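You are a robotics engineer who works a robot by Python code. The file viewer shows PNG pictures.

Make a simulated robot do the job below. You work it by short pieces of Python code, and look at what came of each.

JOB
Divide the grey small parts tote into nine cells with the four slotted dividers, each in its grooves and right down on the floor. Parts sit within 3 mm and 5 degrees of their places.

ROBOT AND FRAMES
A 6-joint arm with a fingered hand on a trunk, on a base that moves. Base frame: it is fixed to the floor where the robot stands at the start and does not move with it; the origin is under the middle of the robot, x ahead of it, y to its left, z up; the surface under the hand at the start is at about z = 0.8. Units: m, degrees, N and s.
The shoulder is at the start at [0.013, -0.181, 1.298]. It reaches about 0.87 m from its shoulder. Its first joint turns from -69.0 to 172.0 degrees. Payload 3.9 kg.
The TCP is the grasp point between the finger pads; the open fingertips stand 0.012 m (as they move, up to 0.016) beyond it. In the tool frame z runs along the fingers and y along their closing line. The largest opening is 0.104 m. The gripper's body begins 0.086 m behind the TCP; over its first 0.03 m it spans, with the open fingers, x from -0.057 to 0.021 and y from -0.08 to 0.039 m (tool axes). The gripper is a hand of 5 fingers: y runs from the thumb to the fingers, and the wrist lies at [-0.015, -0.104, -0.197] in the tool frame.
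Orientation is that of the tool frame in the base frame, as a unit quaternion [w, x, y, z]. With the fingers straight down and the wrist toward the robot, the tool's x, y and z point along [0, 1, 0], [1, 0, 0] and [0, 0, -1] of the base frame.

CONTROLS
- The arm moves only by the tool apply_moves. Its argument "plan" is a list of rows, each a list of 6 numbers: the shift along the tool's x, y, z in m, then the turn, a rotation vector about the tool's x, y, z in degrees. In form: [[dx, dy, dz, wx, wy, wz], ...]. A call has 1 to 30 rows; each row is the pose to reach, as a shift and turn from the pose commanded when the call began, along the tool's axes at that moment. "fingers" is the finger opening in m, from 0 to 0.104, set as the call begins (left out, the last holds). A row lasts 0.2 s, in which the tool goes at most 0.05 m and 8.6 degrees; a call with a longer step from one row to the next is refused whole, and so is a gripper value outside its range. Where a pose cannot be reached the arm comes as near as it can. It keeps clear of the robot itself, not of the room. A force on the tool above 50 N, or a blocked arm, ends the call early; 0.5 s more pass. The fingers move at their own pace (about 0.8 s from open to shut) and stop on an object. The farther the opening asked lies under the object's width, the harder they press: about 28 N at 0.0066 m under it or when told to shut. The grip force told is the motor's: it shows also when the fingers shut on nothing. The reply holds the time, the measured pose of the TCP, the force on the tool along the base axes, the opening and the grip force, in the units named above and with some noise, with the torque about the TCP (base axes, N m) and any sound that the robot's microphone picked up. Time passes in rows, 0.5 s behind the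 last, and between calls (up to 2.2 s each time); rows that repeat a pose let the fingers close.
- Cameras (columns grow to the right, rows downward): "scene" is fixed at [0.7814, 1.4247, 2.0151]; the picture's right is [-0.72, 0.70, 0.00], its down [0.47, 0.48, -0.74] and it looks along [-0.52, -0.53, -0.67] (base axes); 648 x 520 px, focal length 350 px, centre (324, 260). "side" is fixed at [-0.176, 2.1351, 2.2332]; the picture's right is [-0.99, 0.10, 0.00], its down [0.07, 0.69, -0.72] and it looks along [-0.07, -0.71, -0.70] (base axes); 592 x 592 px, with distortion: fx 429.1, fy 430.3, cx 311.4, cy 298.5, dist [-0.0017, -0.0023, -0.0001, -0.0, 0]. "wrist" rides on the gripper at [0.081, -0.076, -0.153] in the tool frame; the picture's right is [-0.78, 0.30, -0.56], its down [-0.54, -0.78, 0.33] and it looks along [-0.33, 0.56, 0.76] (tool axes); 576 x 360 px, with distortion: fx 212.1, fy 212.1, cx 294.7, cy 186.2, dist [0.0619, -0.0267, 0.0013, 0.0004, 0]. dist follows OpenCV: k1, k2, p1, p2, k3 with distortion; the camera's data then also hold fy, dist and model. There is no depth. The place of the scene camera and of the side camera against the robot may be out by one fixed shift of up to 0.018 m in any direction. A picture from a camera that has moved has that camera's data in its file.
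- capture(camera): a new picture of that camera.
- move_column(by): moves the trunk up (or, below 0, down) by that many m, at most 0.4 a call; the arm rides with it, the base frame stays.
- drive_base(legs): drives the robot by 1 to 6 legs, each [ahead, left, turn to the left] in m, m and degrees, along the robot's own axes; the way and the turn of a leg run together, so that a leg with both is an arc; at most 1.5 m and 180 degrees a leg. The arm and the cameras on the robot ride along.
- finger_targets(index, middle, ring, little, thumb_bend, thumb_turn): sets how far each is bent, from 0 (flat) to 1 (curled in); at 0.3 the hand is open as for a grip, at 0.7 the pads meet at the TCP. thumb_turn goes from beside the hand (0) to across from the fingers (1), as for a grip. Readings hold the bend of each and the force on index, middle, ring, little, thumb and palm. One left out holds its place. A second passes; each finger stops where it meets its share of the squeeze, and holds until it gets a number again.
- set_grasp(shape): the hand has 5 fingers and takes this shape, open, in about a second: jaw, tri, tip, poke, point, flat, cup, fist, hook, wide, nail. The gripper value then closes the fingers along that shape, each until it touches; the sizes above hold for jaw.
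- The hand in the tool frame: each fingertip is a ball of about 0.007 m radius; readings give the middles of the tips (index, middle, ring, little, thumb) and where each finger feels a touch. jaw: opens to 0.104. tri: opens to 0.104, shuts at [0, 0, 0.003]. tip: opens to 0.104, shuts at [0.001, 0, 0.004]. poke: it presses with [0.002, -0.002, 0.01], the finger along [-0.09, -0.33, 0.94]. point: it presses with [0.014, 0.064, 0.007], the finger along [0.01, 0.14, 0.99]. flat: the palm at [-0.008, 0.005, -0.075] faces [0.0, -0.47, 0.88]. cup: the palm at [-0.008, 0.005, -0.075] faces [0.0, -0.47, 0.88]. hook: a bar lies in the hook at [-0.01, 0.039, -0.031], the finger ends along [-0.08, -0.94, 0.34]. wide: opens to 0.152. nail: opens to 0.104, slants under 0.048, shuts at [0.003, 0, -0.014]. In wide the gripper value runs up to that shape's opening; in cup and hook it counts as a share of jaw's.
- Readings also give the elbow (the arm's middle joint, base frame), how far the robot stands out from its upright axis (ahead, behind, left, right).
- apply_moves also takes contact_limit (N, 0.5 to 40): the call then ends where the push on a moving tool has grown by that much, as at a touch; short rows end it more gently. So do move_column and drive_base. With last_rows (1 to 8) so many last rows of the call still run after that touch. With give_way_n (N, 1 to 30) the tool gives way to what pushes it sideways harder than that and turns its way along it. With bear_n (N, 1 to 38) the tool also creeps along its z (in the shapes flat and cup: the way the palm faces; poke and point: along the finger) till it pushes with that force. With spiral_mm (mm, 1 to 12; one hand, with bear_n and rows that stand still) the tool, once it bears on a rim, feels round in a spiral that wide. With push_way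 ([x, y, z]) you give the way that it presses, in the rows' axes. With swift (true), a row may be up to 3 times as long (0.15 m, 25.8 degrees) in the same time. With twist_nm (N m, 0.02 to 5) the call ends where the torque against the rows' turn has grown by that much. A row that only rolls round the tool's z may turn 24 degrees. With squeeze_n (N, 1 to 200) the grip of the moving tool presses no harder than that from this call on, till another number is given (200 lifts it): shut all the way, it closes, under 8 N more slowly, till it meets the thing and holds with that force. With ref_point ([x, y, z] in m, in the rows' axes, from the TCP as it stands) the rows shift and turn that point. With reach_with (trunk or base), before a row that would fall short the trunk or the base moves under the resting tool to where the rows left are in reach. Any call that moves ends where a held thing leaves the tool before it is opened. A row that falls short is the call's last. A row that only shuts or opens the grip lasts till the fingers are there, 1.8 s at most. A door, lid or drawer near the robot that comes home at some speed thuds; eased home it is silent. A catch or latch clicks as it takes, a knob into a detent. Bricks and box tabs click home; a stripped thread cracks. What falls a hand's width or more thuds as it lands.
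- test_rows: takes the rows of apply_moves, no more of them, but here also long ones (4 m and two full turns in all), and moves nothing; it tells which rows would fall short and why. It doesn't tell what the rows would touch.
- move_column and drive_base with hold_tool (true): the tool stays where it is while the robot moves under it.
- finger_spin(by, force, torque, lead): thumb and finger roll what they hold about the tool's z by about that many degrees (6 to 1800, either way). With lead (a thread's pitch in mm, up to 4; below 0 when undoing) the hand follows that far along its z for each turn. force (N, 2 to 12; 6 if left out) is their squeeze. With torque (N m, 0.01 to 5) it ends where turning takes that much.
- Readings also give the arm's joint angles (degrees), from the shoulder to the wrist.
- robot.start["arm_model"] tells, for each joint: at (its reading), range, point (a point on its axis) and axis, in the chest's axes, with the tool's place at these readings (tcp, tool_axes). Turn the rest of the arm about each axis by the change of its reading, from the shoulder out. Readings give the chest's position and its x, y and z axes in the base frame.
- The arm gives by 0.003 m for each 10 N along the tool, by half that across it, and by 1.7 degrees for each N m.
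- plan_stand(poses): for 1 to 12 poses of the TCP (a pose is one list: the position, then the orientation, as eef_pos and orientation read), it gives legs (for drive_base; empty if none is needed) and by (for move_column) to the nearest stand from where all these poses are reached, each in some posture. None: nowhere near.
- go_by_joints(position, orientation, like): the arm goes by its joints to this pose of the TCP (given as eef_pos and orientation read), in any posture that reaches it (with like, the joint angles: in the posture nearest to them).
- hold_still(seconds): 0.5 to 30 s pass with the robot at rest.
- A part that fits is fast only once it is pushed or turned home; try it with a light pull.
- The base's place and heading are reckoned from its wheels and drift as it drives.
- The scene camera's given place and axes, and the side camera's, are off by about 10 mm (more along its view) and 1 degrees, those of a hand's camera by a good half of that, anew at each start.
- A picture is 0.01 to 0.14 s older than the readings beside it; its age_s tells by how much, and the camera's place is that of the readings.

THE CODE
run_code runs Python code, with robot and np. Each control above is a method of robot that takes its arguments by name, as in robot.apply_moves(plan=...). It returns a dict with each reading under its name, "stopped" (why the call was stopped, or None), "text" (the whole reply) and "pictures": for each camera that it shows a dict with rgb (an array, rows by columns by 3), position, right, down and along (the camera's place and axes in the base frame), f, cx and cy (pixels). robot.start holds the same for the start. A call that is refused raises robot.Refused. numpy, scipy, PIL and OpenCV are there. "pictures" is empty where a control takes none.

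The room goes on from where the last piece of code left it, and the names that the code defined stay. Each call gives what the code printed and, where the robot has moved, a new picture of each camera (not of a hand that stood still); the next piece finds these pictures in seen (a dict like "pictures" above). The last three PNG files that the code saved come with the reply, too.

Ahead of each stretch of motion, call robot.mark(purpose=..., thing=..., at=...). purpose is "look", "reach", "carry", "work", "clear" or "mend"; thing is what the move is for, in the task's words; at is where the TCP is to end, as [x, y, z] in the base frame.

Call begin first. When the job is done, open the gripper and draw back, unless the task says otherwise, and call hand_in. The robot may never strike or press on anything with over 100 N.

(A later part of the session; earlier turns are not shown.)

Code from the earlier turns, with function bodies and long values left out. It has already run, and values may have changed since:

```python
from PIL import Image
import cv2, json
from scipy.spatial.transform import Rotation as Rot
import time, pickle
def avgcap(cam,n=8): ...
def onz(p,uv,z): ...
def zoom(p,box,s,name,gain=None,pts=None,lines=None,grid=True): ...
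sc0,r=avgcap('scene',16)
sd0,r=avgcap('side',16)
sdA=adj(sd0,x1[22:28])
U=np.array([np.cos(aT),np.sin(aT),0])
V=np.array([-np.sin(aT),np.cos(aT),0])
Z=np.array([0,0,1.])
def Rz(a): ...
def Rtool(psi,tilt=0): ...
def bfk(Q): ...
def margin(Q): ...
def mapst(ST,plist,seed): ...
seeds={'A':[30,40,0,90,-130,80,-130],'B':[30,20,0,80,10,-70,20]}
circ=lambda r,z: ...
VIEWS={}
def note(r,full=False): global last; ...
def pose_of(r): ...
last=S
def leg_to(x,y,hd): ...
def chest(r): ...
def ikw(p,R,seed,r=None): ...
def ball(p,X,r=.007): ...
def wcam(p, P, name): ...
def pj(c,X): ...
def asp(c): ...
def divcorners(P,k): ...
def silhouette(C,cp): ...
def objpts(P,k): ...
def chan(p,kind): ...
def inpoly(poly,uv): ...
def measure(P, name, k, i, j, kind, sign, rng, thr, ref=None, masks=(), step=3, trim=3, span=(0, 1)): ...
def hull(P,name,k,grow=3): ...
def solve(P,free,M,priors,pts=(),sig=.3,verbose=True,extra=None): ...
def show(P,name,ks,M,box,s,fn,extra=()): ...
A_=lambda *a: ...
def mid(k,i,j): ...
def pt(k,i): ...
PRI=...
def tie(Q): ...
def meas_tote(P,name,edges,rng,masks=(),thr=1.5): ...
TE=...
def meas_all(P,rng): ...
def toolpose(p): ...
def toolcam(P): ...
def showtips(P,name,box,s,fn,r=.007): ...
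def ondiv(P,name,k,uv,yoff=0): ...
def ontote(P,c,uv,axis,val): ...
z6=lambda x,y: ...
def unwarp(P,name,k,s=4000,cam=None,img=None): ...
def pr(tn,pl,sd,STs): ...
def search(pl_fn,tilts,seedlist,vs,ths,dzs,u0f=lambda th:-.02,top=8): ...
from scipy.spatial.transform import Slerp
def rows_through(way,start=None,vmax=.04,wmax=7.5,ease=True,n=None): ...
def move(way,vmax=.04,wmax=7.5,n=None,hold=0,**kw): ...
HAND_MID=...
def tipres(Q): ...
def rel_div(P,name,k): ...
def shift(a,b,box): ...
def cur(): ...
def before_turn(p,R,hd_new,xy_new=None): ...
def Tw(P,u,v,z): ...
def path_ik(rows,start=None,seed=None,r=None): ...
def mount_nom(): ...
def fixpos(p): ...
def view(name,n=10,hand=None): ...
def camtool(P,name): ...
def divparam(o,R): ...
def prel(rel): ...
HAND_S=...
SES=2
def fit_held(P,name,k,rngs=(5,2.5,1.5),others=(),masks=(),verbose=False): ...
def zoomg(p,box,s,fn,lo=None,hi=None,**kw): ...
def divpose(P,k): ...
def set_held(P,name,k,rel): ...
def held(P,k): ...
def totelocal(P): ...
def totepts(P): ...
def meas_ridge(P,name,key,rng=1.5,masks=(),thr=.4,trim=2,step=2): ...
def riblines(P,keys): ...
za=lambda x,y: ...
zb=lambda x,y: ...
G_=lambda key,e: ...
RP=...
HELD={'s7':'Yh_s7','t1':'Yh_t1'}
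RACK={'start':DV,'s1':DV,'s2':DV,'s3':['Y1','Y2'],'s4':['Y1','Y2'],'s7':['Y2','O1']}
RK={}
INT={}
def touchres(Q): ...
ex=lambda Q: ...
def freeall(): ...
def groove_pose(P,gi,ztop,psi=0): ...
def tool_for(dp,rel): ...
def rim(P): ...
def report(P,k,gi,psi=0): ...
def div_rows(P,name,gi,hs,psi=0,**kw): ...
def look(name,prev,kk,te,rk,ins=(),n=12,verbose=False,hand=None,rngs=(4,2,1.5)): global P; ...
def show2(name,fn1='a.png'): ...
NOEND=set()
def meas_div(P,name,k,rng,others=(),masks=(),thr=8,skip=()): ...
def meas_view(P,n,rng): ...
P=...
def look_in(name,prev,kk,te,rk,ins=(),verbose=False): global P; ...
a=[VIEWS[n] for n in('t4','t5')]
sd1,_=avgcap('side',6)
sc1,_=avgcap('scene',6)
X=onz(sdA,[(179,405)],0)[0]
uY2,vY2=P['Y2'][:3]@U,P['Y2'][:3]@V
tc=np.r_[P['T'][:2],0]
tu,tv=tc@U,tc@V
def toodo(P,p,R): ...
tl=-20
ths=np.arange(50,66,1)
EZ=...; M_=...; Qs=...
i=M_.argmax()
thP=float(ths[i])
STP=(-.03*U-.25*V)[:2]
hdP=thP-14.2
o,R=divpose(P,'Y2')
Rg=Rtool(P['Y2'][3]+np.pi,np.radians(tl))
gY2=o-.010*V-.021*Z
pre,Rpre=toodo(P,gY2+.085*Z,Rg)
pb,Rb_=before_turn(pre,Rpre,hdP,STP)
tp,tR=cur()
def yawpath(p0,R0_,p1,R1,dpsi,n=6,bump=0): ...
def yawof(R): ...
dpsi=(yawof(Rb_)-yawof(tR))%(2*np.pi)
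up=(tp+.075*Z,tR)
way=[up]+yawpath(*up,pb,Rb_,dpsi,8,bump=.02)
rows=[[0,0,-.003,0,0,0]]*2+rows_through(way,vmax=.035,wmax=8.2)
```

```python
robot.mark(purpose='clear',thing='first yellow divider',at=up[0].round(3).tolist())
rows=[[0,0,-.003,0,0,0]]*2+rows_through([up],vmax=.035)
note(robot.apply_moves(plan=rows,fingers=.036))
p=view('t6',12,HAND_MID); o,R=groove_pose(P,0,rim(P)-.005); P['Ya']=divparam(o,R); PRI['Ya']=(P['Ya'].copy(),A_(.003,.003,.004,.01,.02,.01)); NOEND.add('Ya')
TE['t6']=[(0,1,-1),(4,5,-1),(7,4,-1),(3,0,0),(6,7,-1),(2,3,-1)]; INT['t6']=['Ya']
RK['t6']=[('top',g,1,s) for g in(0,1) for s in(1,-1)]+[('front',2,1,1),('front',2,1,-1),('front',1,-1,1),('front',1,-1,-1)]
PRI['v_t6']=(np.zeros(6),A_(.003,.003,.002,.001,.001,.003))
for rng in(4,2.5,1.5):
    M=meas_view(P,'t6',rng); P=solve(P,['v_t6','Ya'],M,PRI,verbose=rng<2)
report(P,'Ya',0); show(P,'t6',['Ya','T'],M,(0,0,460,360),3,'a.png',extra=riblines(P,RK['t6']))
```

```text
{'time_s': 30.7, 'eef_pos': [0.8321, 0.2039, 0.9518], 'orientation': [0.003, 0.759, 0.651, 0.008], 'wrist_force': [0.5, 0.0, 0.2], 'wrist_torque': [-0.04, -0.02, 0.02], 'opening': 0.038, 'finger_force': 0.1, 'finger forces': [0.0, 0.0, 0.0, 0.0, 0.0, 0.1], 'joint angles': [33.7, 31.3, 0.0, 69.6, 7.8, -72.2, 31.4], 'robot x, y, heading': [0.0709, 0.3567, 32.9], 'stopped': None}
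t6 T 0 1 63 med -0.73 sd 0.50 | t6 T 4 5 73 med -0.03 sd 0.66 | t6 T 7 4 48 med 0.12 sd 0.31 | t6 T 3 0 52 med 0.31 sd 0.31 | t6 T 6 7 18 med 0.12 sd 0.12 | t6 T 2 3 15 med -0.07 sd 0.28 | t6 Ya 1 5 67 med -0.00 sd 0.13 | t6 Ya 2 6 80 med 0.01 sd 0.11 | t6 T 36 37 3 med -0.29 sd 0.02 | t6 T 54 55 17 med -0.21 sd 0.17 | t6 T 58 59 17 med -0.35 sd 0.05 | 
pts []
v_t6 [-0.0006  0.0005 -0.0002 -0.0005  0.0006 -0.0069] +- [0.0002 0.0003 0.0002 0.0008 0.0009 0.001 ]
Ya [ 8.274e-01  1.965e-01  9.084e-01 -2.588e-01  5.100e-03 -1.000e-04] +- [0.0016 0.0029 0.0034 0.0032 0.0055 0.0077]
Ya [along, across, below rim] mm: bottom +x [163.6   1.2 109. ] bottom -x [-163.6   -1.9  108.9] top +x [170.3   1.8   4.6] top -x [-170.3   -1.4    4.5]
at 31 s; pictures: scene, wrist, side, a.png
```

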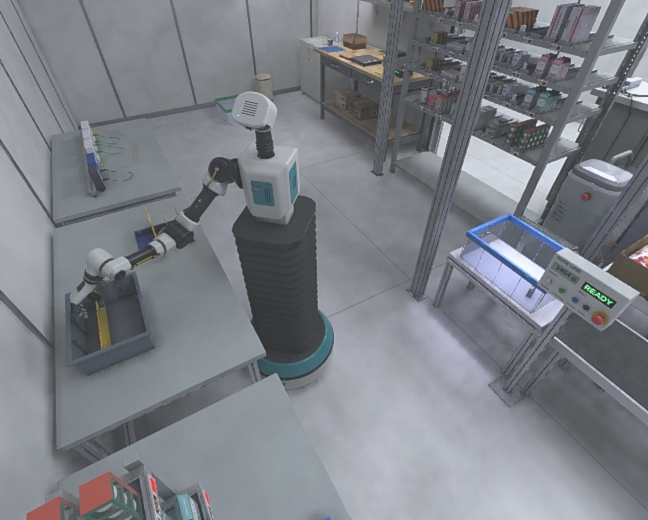

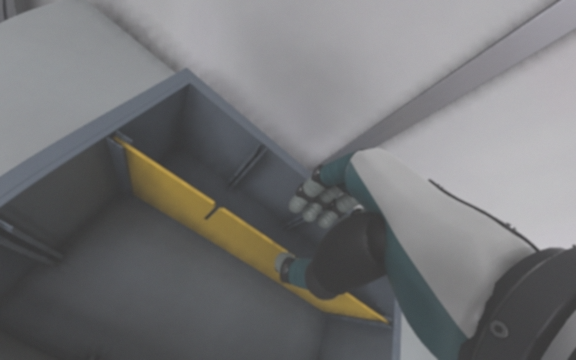

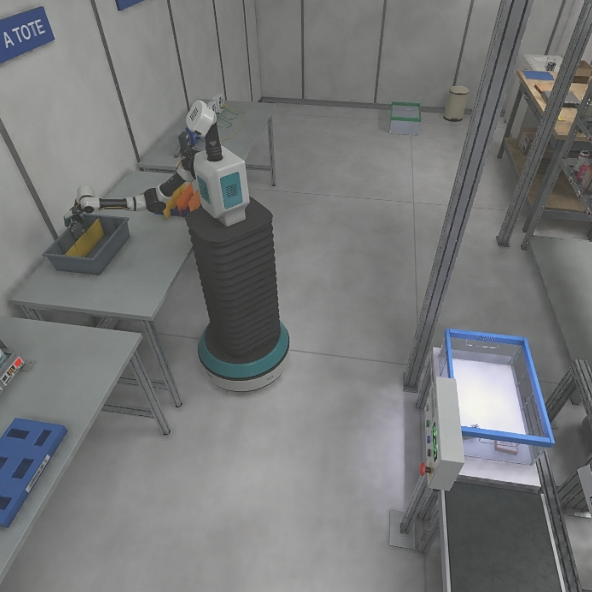

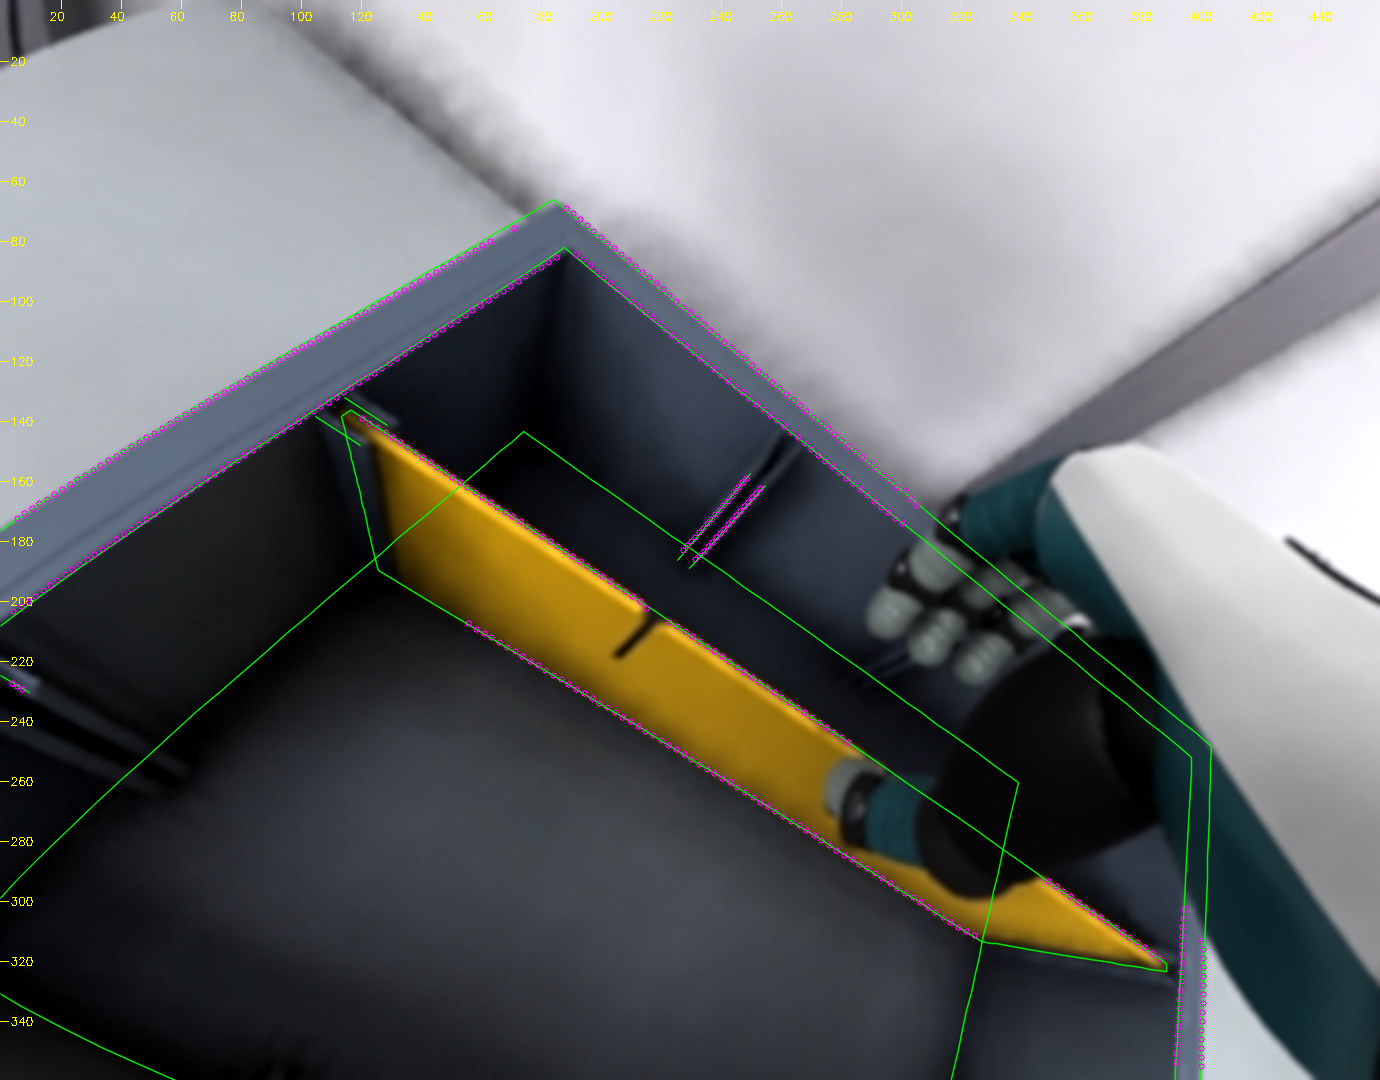

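```python
PRI['v_t6']=(np.zeros(6),A_(.006,.006,.002,.0007,.0007,.03))
for rng in(4,2.5,1.5,1.5):
    M=meas_view(P,'t6',rng); P=solve(P,['v_t6','Ya'],M,PRI,verbose=rng<2)
report(P,'Ya',0)
sc2,_=avgcap('scene',10)
def dif(a,b,box,s,fn):
    A0=a['f32'][box[1]:box[3],box[0]:box[2]].mean(2); B0=b['f32'][box[1]:box[3],box[0]:box[2]].mean(2); B0=B0*A0.mean()/B0.mean()
    Image.fromarray(np.clip(128+4*cv2.resize(B0-A0,None,fx=s,fy=s,interpolation=cv2.INTER_CUBIC),0,255).astype(np.uint8)).save(fn)
dif(sc0,sc1,(55,260,165,385),6,'a.png'); dif(sc1,sc2,(55,260,165,385),6,'b.png')
for n in('t2','t3','t4','t5','t6'):
    tp,tR=toolpose(VIEWS[n]); print(n,tp.round(4),np.degrees(yawof(tR)).round(2),(P['v_'+n]*1000).round(1))
```

```text
t6 T 0 1 62 med -0.71 sd 0.55 | t6 T 4 5 73 med 0.00 sd 0.73 | t6 T 7 4 48 med 0.11 sd 0.35 | t6 T 3 0 52 med 0.33 sd 0.34 | t6 T 6 7 18 med 0.12 sd 0.12 | t6 T 2 3 14 med -0.08 sd 0.26 | t6 Ya 1 5 67 med -0.00 sd 0.13 | t6 Ya 2 6 80 med 0.01 sd 0.11 | t6 T 36 37 3 med -0.25 sd 0.02 | t6 T 54 55 17 med -0.13 sd 0.17 | t6 T 58 59 17 med -0.27 sd 0.05 | 
pts []
v_t6 [-0.0007  0.0006 -0.0002 -0.0005  0.0003 -0.0082] +- [0.0002 0.0002 0.0001 0.0006 0.0006 0.001 ]
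Ya [ 8.273e-01  1.965e-01  9.083e-01 -2.600e-01  5.000e-03  2.000e-04] +- [0.0016 0.0029 0.0034 0.0032 0.0055 0.0077]
t6 T 0 1 60 med -0.70 sd 0.54 | t6 T 4 5 73 med 0.00 sd 0.74 | t6 T 7 4 48 med 0.11 sd 0.35 | t6 T 3 0 52 med 0.33 sd 0.34 | t6 T 6 7 18 med 0.11 sd 0.12 | t6 T 2 3 14 med -0.08 sd 0.27 | t6 Ya 1 5 67 med -0.00 sd 0.13 | t6 Ya 2 6 80 med 0.01 sd 0.11 | t6 T 36 37 3 med -0.24 sd 0.02 | t6 T 54 55 17 med -0.12 sd 0.17 | t6 T 58 59 17 med -0.26 sd 0.05 | 
pts []
v_t6 [-0.0007  0.0006 -0.0002 -0.0005  0.0003 -0.0083] +- [0.0002 0.0002 0.0001 0.0006 0.0006 0.001 ]
Ya [ 8.273e-01  1.965e-01  9.083e-01 -2.601e-01  5.000e-03  2.000e-04] +- [0.0016 0.0029 0.0034 0.0032 0.0055 0.0077]
Ya [along, across, below rim] mm: bottom +x [163.6   1.3 109. ] bottom -x [-163.5   -2.2  109.1] top +x [170.3   1.8   4.6] top -x [-170.3   -1.8    4.7]
t2 [0.8325 0.2034 1.0013] -9.85 [-0.8 -1.1  0.7  0.   0.5 -0.7]
t3 [0.8308 0.2039 0.974 ] -8.87 [ 0.  -0.8  0.5  0.9 -0.3 -0.4]
t4 [0.8334 0.2036 0.8877] -8.84 [-3.4 -0.6  1.   0.3  0.6  1.8]
t5 [0.8341 0.2042 0.8871] -8.65 [-3.9 -1.   1.1  0.4  0.7 -0.1]
t6 [0.8323 0.2042 0.9519] -9.01 [-0.7  0.6 -0.2 -0.5  0.3 -8.3]
at 31 s; pictures: a.png, b.png
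```

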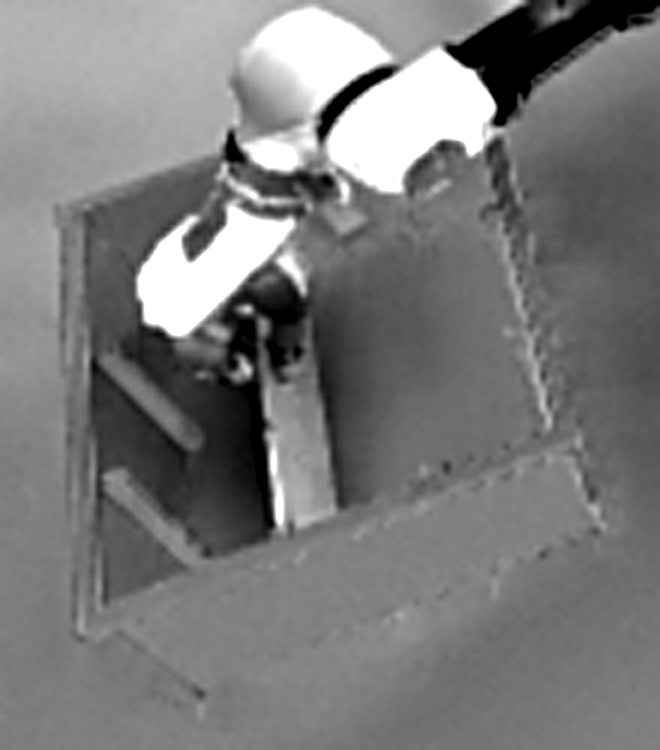

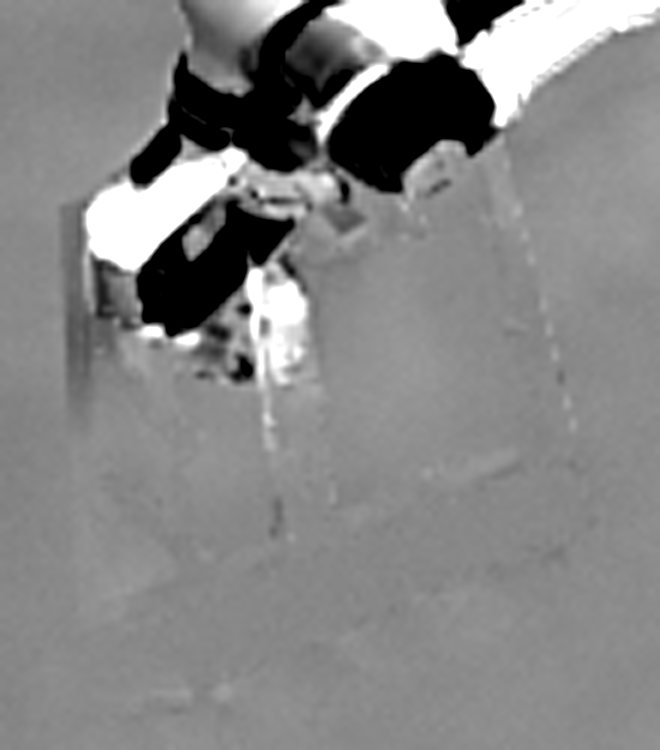

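```python
old=VIEWS['t6']; r=robot.capture(camera='wrist'); print({k:v for k,v in r.items() if k!='pictures'},r['pictures']['wrist']['age_s'],old['age_s'],old['pos_raw'],r['pictures']['wrist']['position'])
p=view('t7',12,HAND_MID)
for box in[(150,60,230,130),(90,120,150,170),(190,190,240,230),(350,290,410,355),(0,190,70,270)]: print(shift('t6','t7',box))
TE['t7']=TE['t6']; RK['t7']=RK['t6']; INT['t7']=['Ya']; PRI['v_t7']=PRI['v_t6']
for rng in(5,2.5,1.5,1.5):
    M=meas_view(P,'t7',rng); P=solve(P,['v_t7','Ya'],M,PRI,verbose=False)
P=solve(P,['v_t7','Ya'],M,PRI)
show(P,'t7',['Ya','T'],M,(0,50,240,280),5,'a.png',extra=riblines(P,RK['t6']))
```

```text
{'stopped': None, 'text': 'taken', 'taken': ''} 0.106 0.106 [0.7662 0.2956 1.104 ] [0.7662 0.2956 1.104 ]
[-0.  0.]
[ 0. -0.]
[-0.01 -0.  ]
[0.01 0.  ]
[-0.01 -0.  ]
t7 T 0 1 61 med -0.73 sd 0.53 | t7 T 4 5 73 med -0.02 sd 0.73 | t7 T 7 4 48 med 0.11 sd 0.34 | t7 T 3 0 52 med 0.25 sd 0.34 | t7 T 6 7 18 med 0.12 sd 0.12 | t7 T 2 3 14 med -0.10 sd 0.27 | t7 Ya 1 5 67 med 0.02 sd 0.12 | t7 Ya 2 6 80 med 0.02 sd 0.10 | t7 T 36 37 3 med -0.26 sd 0.05 | t7 T 54 55 17 med -0.15 sd 0.18 | t7 T 58 59 17 med -0.26 sd 0.06 | 
pts []
v_t7 [-0.0007  0.0006 -0.0002 -0.0004  0.0003 -0.0081] +- [0.0002 0.0002 0.0001 0.0006 0.0006 0.001 ]
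Ya [ 8.273e-01  1.965e-01  9.083e-01 -2.596e-01  5.100e-03  9.000e-04] +- [0.0016 0.0029 0.0034 0.0032 0.0055 0.0076]
at 31 s; pictures: a.png
```

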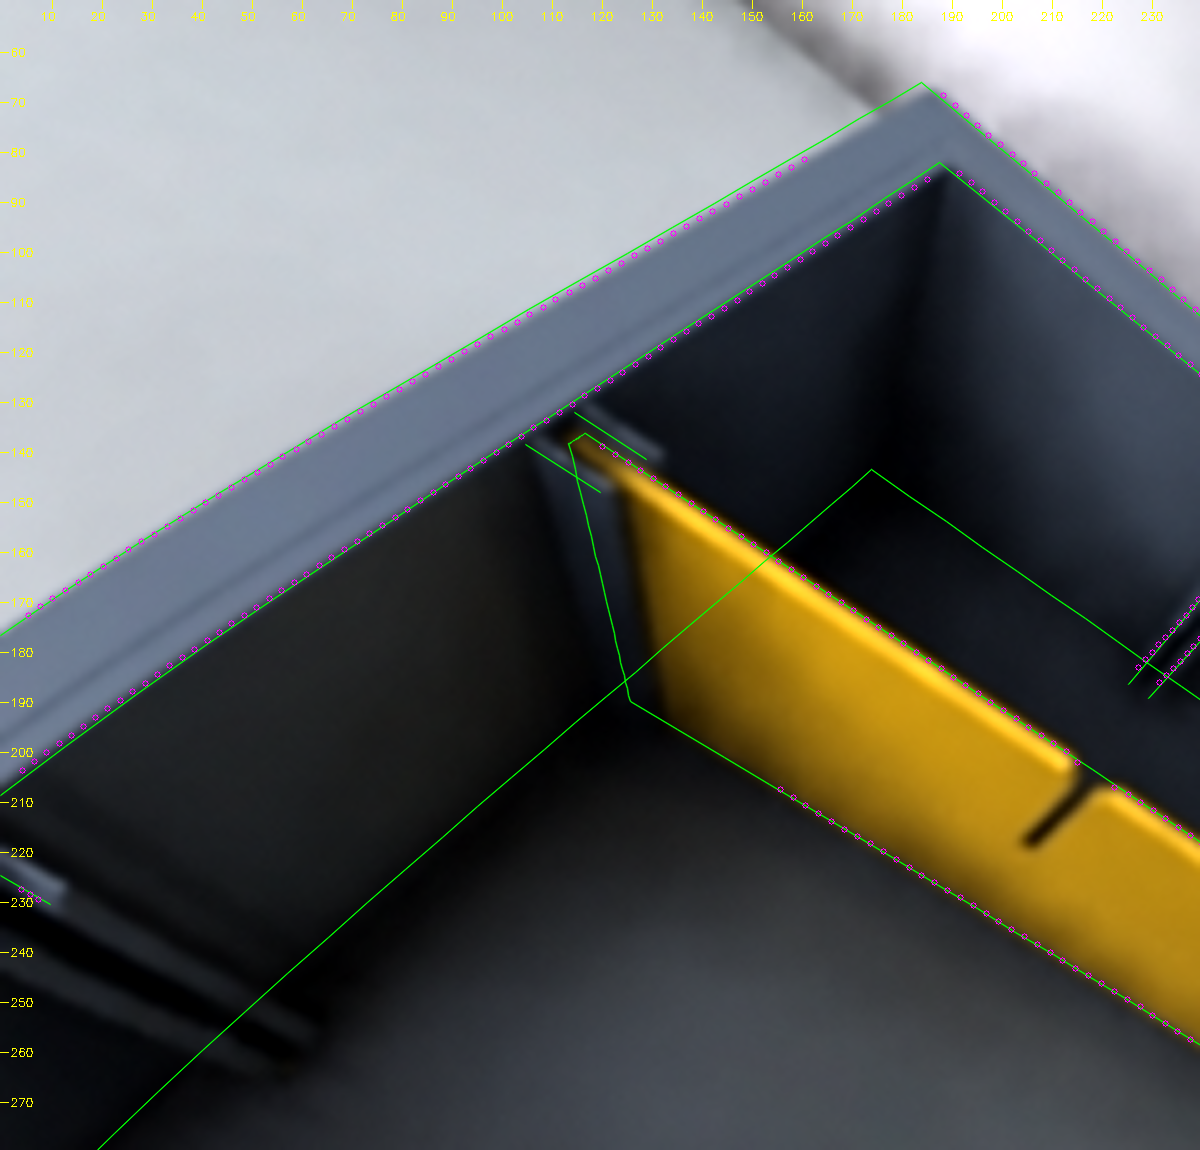

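```python
del VIEWS['t7']
P['v_t6']=A_(-.003,-.001,.001,0,0,0); INT['t6']=[]
M=meas_view(P,'t6',1.5); show(P,'t6',['T'],M,(0,50,440,360),3,'b.png',extra=riblines(P,RK['t6']))
for rng in(2,1.5):
    M=meas_view(P,'t6',rng); P=solve(P,['v_t6'],M,PRI,verbose=True)
show(P,'t6',['T'],M,(0,50,440,360),3,'a.png',extra=riblines(P,RK['t6']))
```

```text
t6 T 0 1 69 med -0.48 sd 0.25 | t6 T 4 5 73 med 0.08 sd 0.32 | t6 T 7 4 47 med -0.33 sd 0.21 | t6 T 3 0 51 med -0.09 sd 0.19 | t6 T 6 7 19 med 0.36 sd 0.21 | t6 T 2 3 14 med 0.12 sd 0.24 | t6 T 20 21 7 med 0.28 sd 0.06 | t6 T 24 25 7 med -0.16 sd 0.08 | t6 T 36 37 4 med 0.04 sd 0.01 | t6 T 54 55 17 med -0.38 sd 0.20 | t6 T 58 59 17 med -0.45 sd 0.07 | 
pts []
v_t6 [-0.0025 -0.0002  0.0004  0.0015 -0.0014 -0.0019] +- [0.0002 0.0002 0.0001 0.0006 0.0006 0.0011]
t6 T 0 1 69 med -0.47 sd 0.25 | t6 T 4 5 73 med 0.08 sd 0.32 | t6 T 7 4 47 med -0.34 sd 0.21 | t6 T 3 0 51 med -0.13 sd 0.23 | t6 T 6 7 18 med 0.36 sd 0.12 | t6 T 2 3 14 med 0.11 sd 0.26 | t6 T 20 21 7 med 0.27 sd 0.05 | t6 T 24 25 7 med -0.12 sd 0.07 | t6 T 36 37 5 med 0.03 sd 0.02 | t6 T 54 55 17 med -0.38 sd 0.20 | t6 T 58 59 17 med -0.45 sd 0.07 | 
pts []
v_t6 [-0.0026 -0.0002  0.0004  0.0015 -0.0014 -0.0019] +- [0.0002 0.0002 0.0001 0.0006 0.0006 0.0011]
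at 31 s; pictures: b.png, a.png
```

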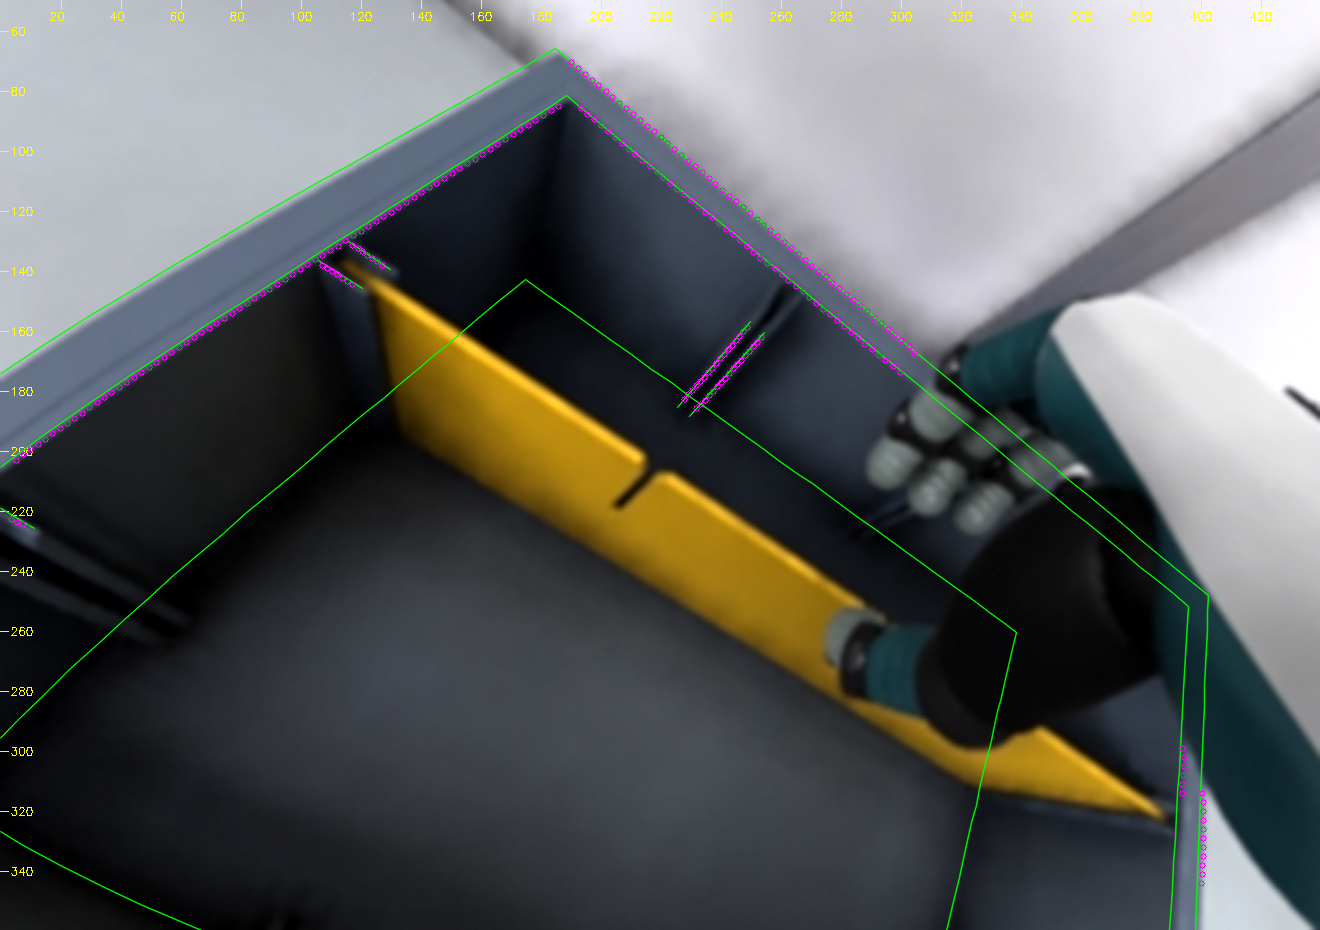

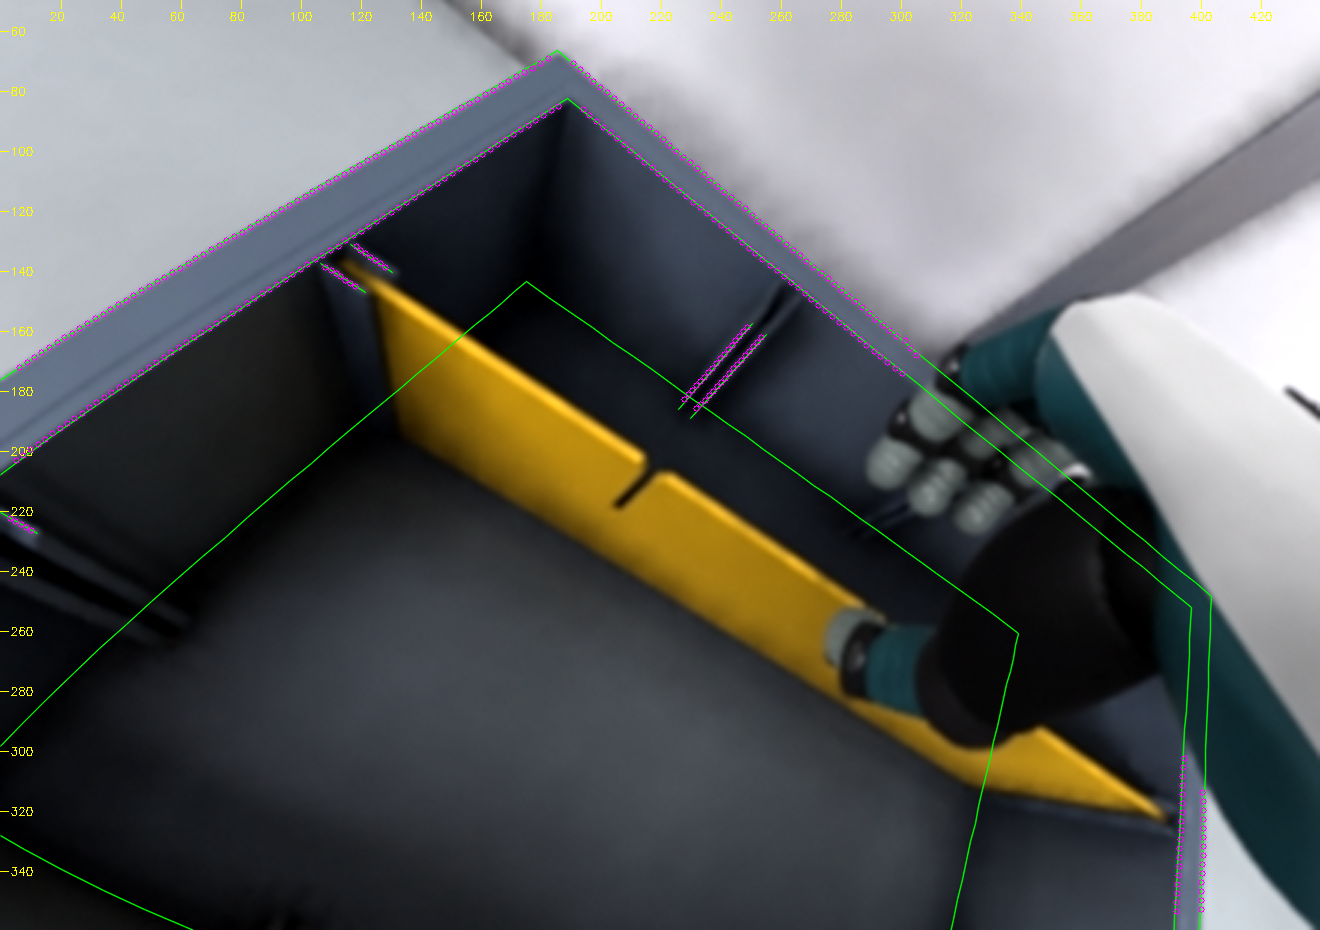

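```python
for n in('t4','t5','t6'): VIEWS[n]['ses']=3; P['v_'+n][:2]+=A_(.003,.0005); PRI['v_'+n]=(np.zeros(6),A_(.0007,.0007,.0007,.0007,.0007,.0007))
P['b_3']=P['b_2']+A_(-.003,-.0005,0); PRI['b_3']=PRI['b_2']; SES=3
VP=(np.zeros(6),A_(.0007,.0007,.0007,.0007,.0007,.0007))
for n in VIEWS: PRI['v_'+n]=VP
NOEND.add('Yh_t3'); PRI['Yh_t3']=(P['Yh_t3'].copy(),A_(.0015,.02,.02,.1,.1,.1)); 
for k in('Yh_t4','Yh_t5'): PRI[k]=(P[k].copy(),A_(.0015,.02,.02,.1,.1,.1))
RK['t3']=[('top',1,1,1),('top',1,1,-1),('front',0,-1,1),('front',0,-1,-1),('front',2,1,1),('front',2,1,-1)]
RK['t2']=[('top',0,1,-1),('top',1,1,1),('top',1,1,-1),('front',0,-1,1),('front',0,-1,-1)]
P['Ya']=divparam(*groove_pose(P,0,rim(P)-.005))
def meas_view(P,n,rng):
    hs=[hull(P,n,HELD[n])] if n in HELD else []; ins=INT.get(n,[]); hi=[hull(P,n,k_,2) for k_ in ins]
    M=meas_tote(P,n,TE.get(n,[]),rng,masks=hs+hi)
    for k_ in RACK.get(n,[]): M+=meas_div(P,n,k_,rng,others=RACK[n],masks=hs)
    for k_ in ins: M+=[m for m in meas_div(P,n,k_,rng,others=ins,masks=hs)]
    if n in HELD: M+=meas_div(P,n,HELD[n],rng,others=RACK.get(n,[])+[] )
    for key in RK.get(n,[]):
        m=meas_ridge(P,n,key,min(rng,1.5),masks=hs+(hi if key[0]=='front' else []))
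        if m: M.append(m)
    return M
INT['t6']=['Ya']; VN=['start','s1','s2','s3','s4','s7','t1','t2','t3','t4','t5','t6']
def local(P,k,gi,psi=0):
    X=divcorners(P,k); o,R=groove_pose(P,gi,rim(P),psi); L=(X-o)@R; return np.array([(L[i]+L[j])/2 for i,j in((5,7),(1,3),(4,6),(0,2))])
P['fl']=A_(.005); PRI['fl']=(.005,.003)
def seated(Q,k,gi,psi=0):
    L=local(Q,k,gi,psi); return np.r_[L[:,1]/.0007,L[:,0].mean()/.001,(L[:2,2]-(Q['TH'][0]-Q['fl'][0]))/.0003]
def samehand(Q): return np.r_[(Q['Yh_t3'][[0,2]]-Q['Yh_t2'][[0,2]])/.0003,(Q['Yh_t4'][[0,2]]-Q['Yh_t3'][[0,2]])/.0005,(Q['Yh_t5'][[0,2]]-Q['Yh_t4'][[0,2]])/.0005]
ex=lambda Q:np.r_[tie(Q),tipres(Q),touchres(Q),seated(Q,'Ya',0),seated(Q,'Yh_t4',0),samehand(Q)]
t=time.time()
for it in range(2):
    M=[m for n in VN for m in meas_view(P,n,1.5)]; P=solve(P,freeall()+['Ya','fl'],M,PRI,RP[:8],extra=ex,verbose=False)
print(time.time()-t)
for k in freeall()+['Ya','fl']: print(k,P[k].round(4),P['_sd'][k].round(4) if not k.startswith('v_') else '')
print(ex(P).round(1))
Q=solve(P,['fl'],[m for m in M if m['name'][0]=='t'],PRI,extra=ex)
for k in('Yh_t2','Yh_t3','Yh_t4','Ya'): report(P,k,0)
```

```text
32.55640172958374
mt [ 0.0006 -0.003   0.0018] [0.0004 0.0004 0.0008]
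mr [0.009  0.0044 0.0111] [0.0014 0.0013 0.0017]
b_0 [ 0.0026 -0.0011  0.0085] [0.0009 0.001  0.0009]
T [ 0.7994  0.2029 -0.2506] [0.0013 0.0012 0.0024]
Td [0.1361 0.1871 0.014  0.1174 0.1691 0.006 ] [0.0004 0.0005 0.0001 0.0004 0.0004 0.005 ]
Tt [0.0079] [0.0005]
z0 [0.7973] [0.001]
TH [0.1152] [0.0005]
Ly [0.1702] [0.0006]
Lo [0.121] [0.0004]
Hy [0.1041] [0.0006]
Ho [0.1034] [0.001]
Y1 [ 0.4947 -0.2448  0.9098 -0.2466 -0.0012  0.0015] [0.0005 0.0007 0.0008 0.0024 0.0019 0.0019]
Y2 [ 0.4272 -0.2279  0.9099 -0.2468  0.0026 -0.0012] [0.0005 0.0007 0.0008 0.0022 0.0014 0.0022]
O1 [ 0.3591 -0.2116  0.9098 -0.2466  0.0036  0.004 ] [0.0005 0.0006 0.0008 0.0024 0.0022 0.0021]
O2 [ 2.909e-01 -1.942e-01  9.099e-01 -2.454e-01  9.700e-03  2.000e-04] [0.0007 0.0016 0.0009 0.0024 0.002  0.003 ]
th [0.0029] [0.0001]
tap [0.007] [0.0003]
eb [0.0092] [0.0745]
df [0.0004] [0.0013]
G [ 0.029  -0.0562  0.0752 -0.035 ] [0.0004 0.0004 0.0002 0.005 ]
rib [0.0045 0.0035 0.012  0.0021] [0.     0.     0.0004 0.0004]
b_2 [0.0009 0.0016 0.0023] [0.0014 0.0016 0.0012]
b_3 [-0.0011 -0.0013  0.0066] [0.0014 0.0016 0.0012]
v_start [ 0.     -0.      0.0002 -0.0004 -0.0003  0.    ] 
v_s1 [-0.0001 -0.0003  0.001   0.0001  0.0005  0.0004] 
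v_s2 [-0.0004 -0.     -0.0006  0.0003 -0.0002 -0.0003] 
v_s3 [ 0.0001  0.0001 -0.0001 -0.0002 -0.0007  0.0002] 
v_s4 [-0.0002  0.0002  0.0002  0.0002  0.0005 -0.0002] 
v_s7 [ 0.0004  0.0001 -0.0002  0.      0.0001 -0.0002] 
v_t1 [ 0.0003  0.0006 -0.0006 -0.0001  0.0003  0.0005] 
v_t2 [-0.0007 -0.0005  0.0006 -0.0002  0.0001 -0.0003] 
v_t3 [ 0.0004 -0.0001  0.0003  0.0003 -0.0001 -0.0002] 
v_t4 [ 0.0001  0.0002 -0.0005 -0.0002 -0.0002  0.0004] 
v_t5 [-0.0004 -0.0004 -0.0003  0.0001  0.0003 -0.0004] 
v_t6 [ 0.0003  0.0002  0.      0.0004 -0.0004 -0.    ] 
Yh_s7 [-0.0119 -0.0041 -0.0205  0.0082 -0.0206  0.0949] [0.001  0.0006 0.0009 0.0036 0.005  0.0033]
Yh_t1 [-0.0116 -0.0033 -0.0206  0.0124 -0.0088  0.0838] [0.001  0.0006 0.0009 0.0036 0.0051 0.0033]
Yh_t2 [-0.0118 -0.0038 -0.0206  0.0113 -0.0074  0.0988] [0.0007 0.0004 0.0007 0.003  0.0037 0.0027]
Yh_t3 [-0.0118 -0.0037 -0.0207  0.0091 -0.0119  0.0992] [0.0006 0.0005 0.0007 0.0037 0.0086 0.0044]
Yh_t4 [-0.0118 -0.0037 -0.0208  0.0151 -0.009   0.1025] [0.0006 0.0004 0.0007 0.0028 0.0014 0.0025]
Yh_t5 [-0.0118 -0.0031 -0.0208  0.0255 -0.0107  0.1041] [0.0007 0.0005 0.0009 0.0039 0.0082 0.0045]
Ya [ 8.280e-01  1.956e-01  9.079e-01 -2.504e-01  4.100e-03 -1.000e-04] [0.0014 0.0015 0.0008 0.0026 0.0024 0.0013]
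fl [0.0066] [0.0009]
[ 0.6  0.2 -0.  -0.  -0.3  0.3 -0.2 -0.7 -0.1  0.9  0.6  0.9  1.3 -0.6
 -0.3 -0.3 -0.   0.1  0.1  0.5  0.6  0.5  0.3  0.6  0.3 -0.   0.1  0.6
  0.7  0.1 -0.1 -0.2 -0.2  0.2 -0.1  0.4  0.6  0.2 -0.  -0.  -0.1 -0.1
 -0.3  0.1  0.1]
t1 T 0 1 52 med -0.02 sd 0.05 | t1 T 4 5 54 med 0.03 sd 0.07 | t1 T 3 0 49 med 0.27 sd 0.09 | t1 T 7 4 44 med -0.07 sd 0.12 | t1 T 6 7 15 med -0.11 sd 0.09 | t1 T 2 3 14 med 0.02 sd 0.09 | t1 Yh_t1 0 1 16 med -0.02 sd 0.17 | t1 Yh_t1 1 5 92 med -0.00 sd 0.09 | t1 Yh_t1 2 6 73 med 0.07 sd 0.23 | t1 Yh_t1 4 5 28 med -0.02 sd 0.07 | t1 T 20 21 5 med -0.03 sd 0.18 | t1 T 24 25 5 med 0.23 sd 0.14 | t1 T 36 37 7 med -0.18 sd 0.15 | t1 T 40 41 7 med 0.03 sd 0.07 | t1 T 30 31 5 med -0.16 sd 0.09 | t1 T 34 35 10 med 0.14 sd 0.15 | t1 T 46 47 18 med 0.04 sd 0.13 | t1 T 50 51 10 med -0.03 sd 0.07 | t2 T 0 1 51 med -0.01 sd 0.06 | t2 T 4 5 52 med 0.02 sd 0.07 | t2 T 7 4 46 med -0.03 sd 0.08 | t2 T 6 7 12 med 0.01 sd 0.05 | t2 T 2 3 11 med -0.02 sd 0.11 | t2 Yh_t2 0 1 16 med -0.01 sd 0.11 | t2 Yh_t2 1 5 92 med -0.02 sd 0.09 | t2 Yh_t2 2 6 73 med 0.09 sd 0.21 | t2 Yh_t2 4 5 28 med -0.00 sd 0.09 | t2 T 24 25 6 med 0.02 sd 0.12 | t2 T 36 37 8 med 0.01 sd 0.10 | t2 T 40 41 8 med 0.00 sd 0.03 | t2 T 30 31 15 med -0.06 sd 0.06 | t2 T 34 35 18 med 0.05 sd 0.10 | t3 T 0 1 55 med -0.04 sd 0.07 | t3 T 4 5 55 med 0.01 sd 0.08 | t3 T 7 4 48 med -0.03 sd 0.06 | t3 T 6 7 11 med 0.07 sd 0.10 | t3 T 2 3 10 med 0.01 sd 0.10 | t3 Yh_t3 1 5 92 med -0.01 sd 0.12 | t3 Yh_t3 2 6 73 med 0.01 sd 0.23 | t3 T 36 37 9 med 0.00 sd 0.06 | t3 T 40 41 2 med 0.02 sd 0.02 | t3 T 30 31 12 med -0.03 sd 0.11 | t3 T 34 35 19 med 0.06 sd 0.17 | t3 T 54 55 3 med -0.17 sd 0.03 | t3 T 58 59 3 med -0.03 sd 0.05 | t4 T 0 1 68 med -0.09 sd 0.12 | t4 T 4 5 72 med 0.14 sd 0.06 | t4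 T 7 4 61 med -0.05 sd 0.11 | t4 T 3 0 68 med -0.01 sd 0.09 | t4 Yh_t4 1 5 79 med 0.01 sd 0.15 | t4 Yh_t4 2 6 73 med 0.03 sd 0.16 | t4 T 20 21 11 med 0.05 sd 0.05 | t4 T 24 25 4 med -0.03 sd 0.08 | t4 T 54 55 26 med 0.18 sd 0.15 | t4 T 58 59 25 med -0.04 sd 0.11 | t4 T 52 53 3 med 0.12 sd 0.12 | t4 T 56 57 2 med 0.10 sd 0.06 | t5 T 0 1 68 med -0.10 sd 0.11 | t5 T 4 5 72 med 0.10 sd 0.09 | t5 T 7 4 60 med 0.03 sd 0.11 | t5 T 3 0 66 med 0.02 sd 0.04 | t5 Yh_t5 1 5 78 med 0.01 sd 0.11 | t5 Yh_t5 2 6 71 med 0.03 sd 0.15 | t5 T 20 21 11 med 0.01 sd 0.08 | t5 T 24 25 4 med 0.04 sd 0.49 | t5 T 54 55 26 med 0.11 sd 0.23 | t5 T 58 59 26 med -0.04 sd 0.14 | t5 T 52 53 2 med -0.00 sd 0.06 | t5 T 56 57 2 med -0.04 sd 0.02 | t6 T 0 1 69 med -0.05 sd 0.08 | t6 T 4 5 73 med 0.04 sd 0.07 | t6 T 7 4 47 med -0.21 sd 0.10 | t6 T 3 0 51 med 0.13 sd 0.14 | t6 T 6 7 18 med 0.11 sd 0.14 | t6 T 2 3 14 med 0.01 sd 0.24 | t6 Ya 1 5 67 med -0.00 sd 0.12 | t6 Ya 2 6 80 med 0.04 sd 0.11 | t6 T 20 21 7 med 0.07 sd 0.04 | t6 T 24 25 8 med -0.09 sd 0.06 | t6 T 36 37 4 med 0.04 sd 0.02 | t6 T 54 55 18 med -0.00 sd 0.17 | t6 T 58 59 18 med -0.02 sd 0.07 | 
pts []
fl [0.0066] +- [0.0001]
Yh_t2 [along, across, below rim] mm: bottom +x [163.    2.5  -6.9] bottom -x [-163.2   -3.4   -4.7] top +x [ 169.4    2.8 -111. ] top -x [-170.9   -3.4 -108.7]
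Yh_t3 [along, across, below rim] mm: bottom +x [162.5  -0.4  23. ] bottom -x [-163.7   -0.8   20.2] top +x [170.5  -0.6 -81. ] top -x [-169.9   -1.1  -83.9]
Yh_t4 [along, across, below rim] mm: bottom +x [ 1.637e+02 -1.000e-01  1.087e+02] bottom -x [-162.6    0.2  108.7] top +x [ 1.707e+02 -1.000e-01  4.700e+00] top -x [-169.6    0.2    4.6]
Ya [along, across, below rim] mm: bottom +x [163.2  -0.  108.6] bottom -x [-1.631e+02  1.000e-01  1.086e+02] top +x [170.2   0.4   4.6] top -x [-170.1    0.5    4.5]
at 31 s; pictures: none, as the robot has not moved
```

```python
pickle.dump((VIEWS,P,PRI),open('state.pkl','wb'))
SES=2   # the rack is located by the frame before the tote slid
o,R=divpose(P,'Y2'); Rg=Rtool(P['Y2'][3]+np.pi,np.radians(tl)); gY2=o-.010*V-.021*Z
pre,Rpre=toodo(P,gY2+.09*Z,Rg); pb,Rb_=before_turn(pre,Rpre,hdP,STP)
tp,tR=cur(); dpsi=(yawof(Rb_)-yawof(tR))%(2*np.pi)
rows=rows_through(yawpath(tp,tR,pb,Rb_,dpsi,10,bump=.03),vmax=.035,wmax=8.2); print(len(rows),path_ik(rows)[[0,1,2,-2,-1]],robot.test_rows(plan=rows)['text'])
robot.mark(purpose='reach',thing='second yellow divider',at=gY2.round(3).tolist())
note(robot.apply_moves(plan=rows))
if last['stopped'] is None:
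    lg=leg_to(*STP,hdP); print(lg)
    # the arc's bulge toward the bench
    bx,by,bh=last['robot x, y, heading']; us=[]
    for t in np.linspace(.01,1,11):
        a=np.radians(lg[2])*t; Vm=np.array([[np.sin(a),-(1-np.cos(a))],[1-np.cos(a),np.sin(a)]])/a; d=Rz(np.radians(bh))[:2,:2]@Vm@(np.array(lg[:2])*t); us.append((np.array([bx,by])+d)@U[:2])
    print(np.round(us,3))
```

```text
22 [[  32.   33.   72.   11.  -72.   28.    0.   43.]
 [  29.   35.   77.   17.  -73.   22.    0.   42.]
 [  26.   38.   82.   23.  -73.   16.    0.   42.]
 [   8.   63.  104.  106.  -95. -105.    0.   20.]
 [   8.   62.  104.  106.  -97. -108.    0.   18.]] every row is in reach
fingertips at the last pose, as now bent (base frame): [[0.55, 0.26, 0.973], [0.557, 0.274, 0.979], [0.562, 0.287, 0.988], [0.564, 0.297, 1.004], [0.6, 0.243, 0.976]]
{'time_s': 36.2, 'eef_pos': [0.5743, 0.254, 0.9792], 'orientation': [0.148, -0.53, 0.83, 0.093], 'wrist_force': [0.3, -0.2, -0.1], 'wrist_torque': [-0.02, -0.03, -0.02], 'opening': 0.038, 'finger_force': 0.2, 'finger forces': [0.0, 0.0, 0.1, 0.0, 0.0, 0.0], 'joint angles': [8.8, 61.7, 0.0, 104.7, 105.7, -97.7, -107.4], 'robot x, y, heading': [0.071, 0.3567, 32.9], 'stopped': None}
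[-0.4944585158108941, -0.3644337811433802, 10.899999999999999]
[-0.019 -0.026 -0.031 -0.035 -0.037 -0.039 -0.039 -0.039 -0.037 -0.034
 -0.03 ]
at 36 s; pictures: scene, wrist, side
```

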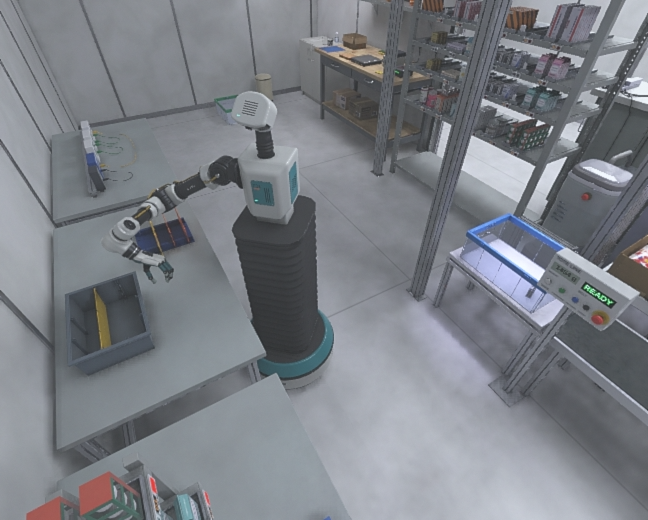

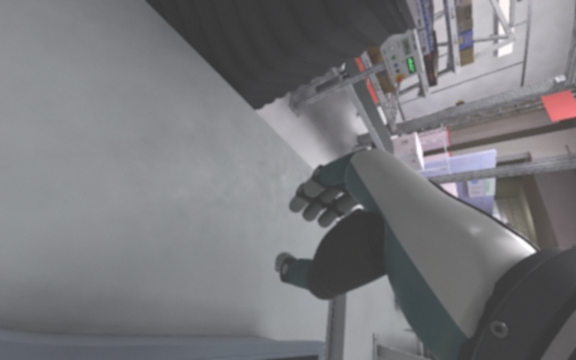

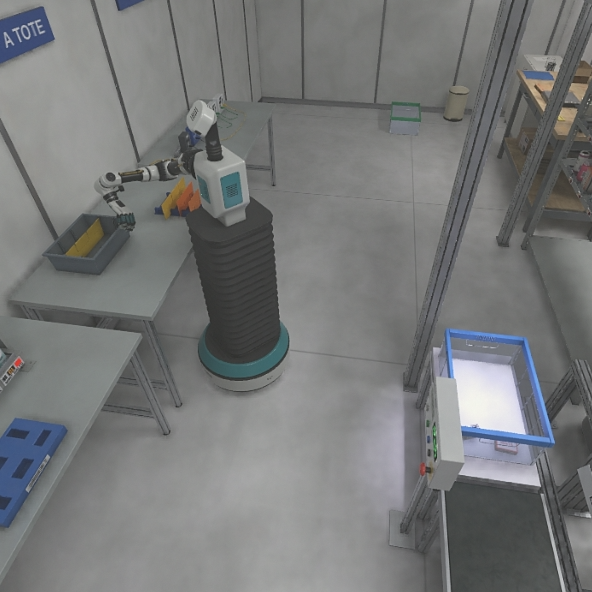

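```python
note(robot.drive_base(legs=[lg]),True); SES=4; P['b_4']=P['b_2'].copy(); PRI['b_4']=(np.zeros(3),A_(.015,.015,.02))
p=view('u1',12,HAND_MID); RACK['u1']=['Y2','O1','O2']
show(P,'u1',RACK['u1'],[],(0,0,460,360),3,'a.png')
```

```text
time_s: 41.6
eef_pos: [0.4242, -0.2409, 0.9781]
orientation: [0.139, -0.605, 0.777, 0.108]
wrist_force: [0.7, -0.5, 0.6]
wrist_torque: [-0.01, -0.03, 0.01]
opening: 0.038
finger_force: 0.1
shape: jaw
bend: [0.56, 0.56, 0.56, 0.56, 0.55, 1.0]
finger forces: [0.0, 0.0, 0.0, 0.0, 0.0, 0.1]
fingertips: [[0.0061, 0.0249, 0.004], [-0.0113, 0.0246, 0.0044], [-0.0268, 0.0259, 0.0], [-0.0419, 0.0283, -0.0123], [0.0004, -0.0269, 0.0024]]
joint angles: [8.8, 61.7, 0.0, 104.6, 105.7, -97.7, -107.5]
elbow: [0.2781, -0.5298, 1.1463]
trunk travel left (down, up): [-0.4, 0.057]
robot x, y, heading: [-0.0979, -0.231, 43.4]
stands out: [0.427, 0.303, 0.284, 0.55]
chest position: [-0.1088, -0.2529, 1.2968]
chest axes: [[0.7283, 0.6852, -0.0098], [-0.6852, 0.7283, 0.0041], [0.0099, 0.0037, 0.9999]]
at 42 s; pictures: scene, wrist, side, a.png
```

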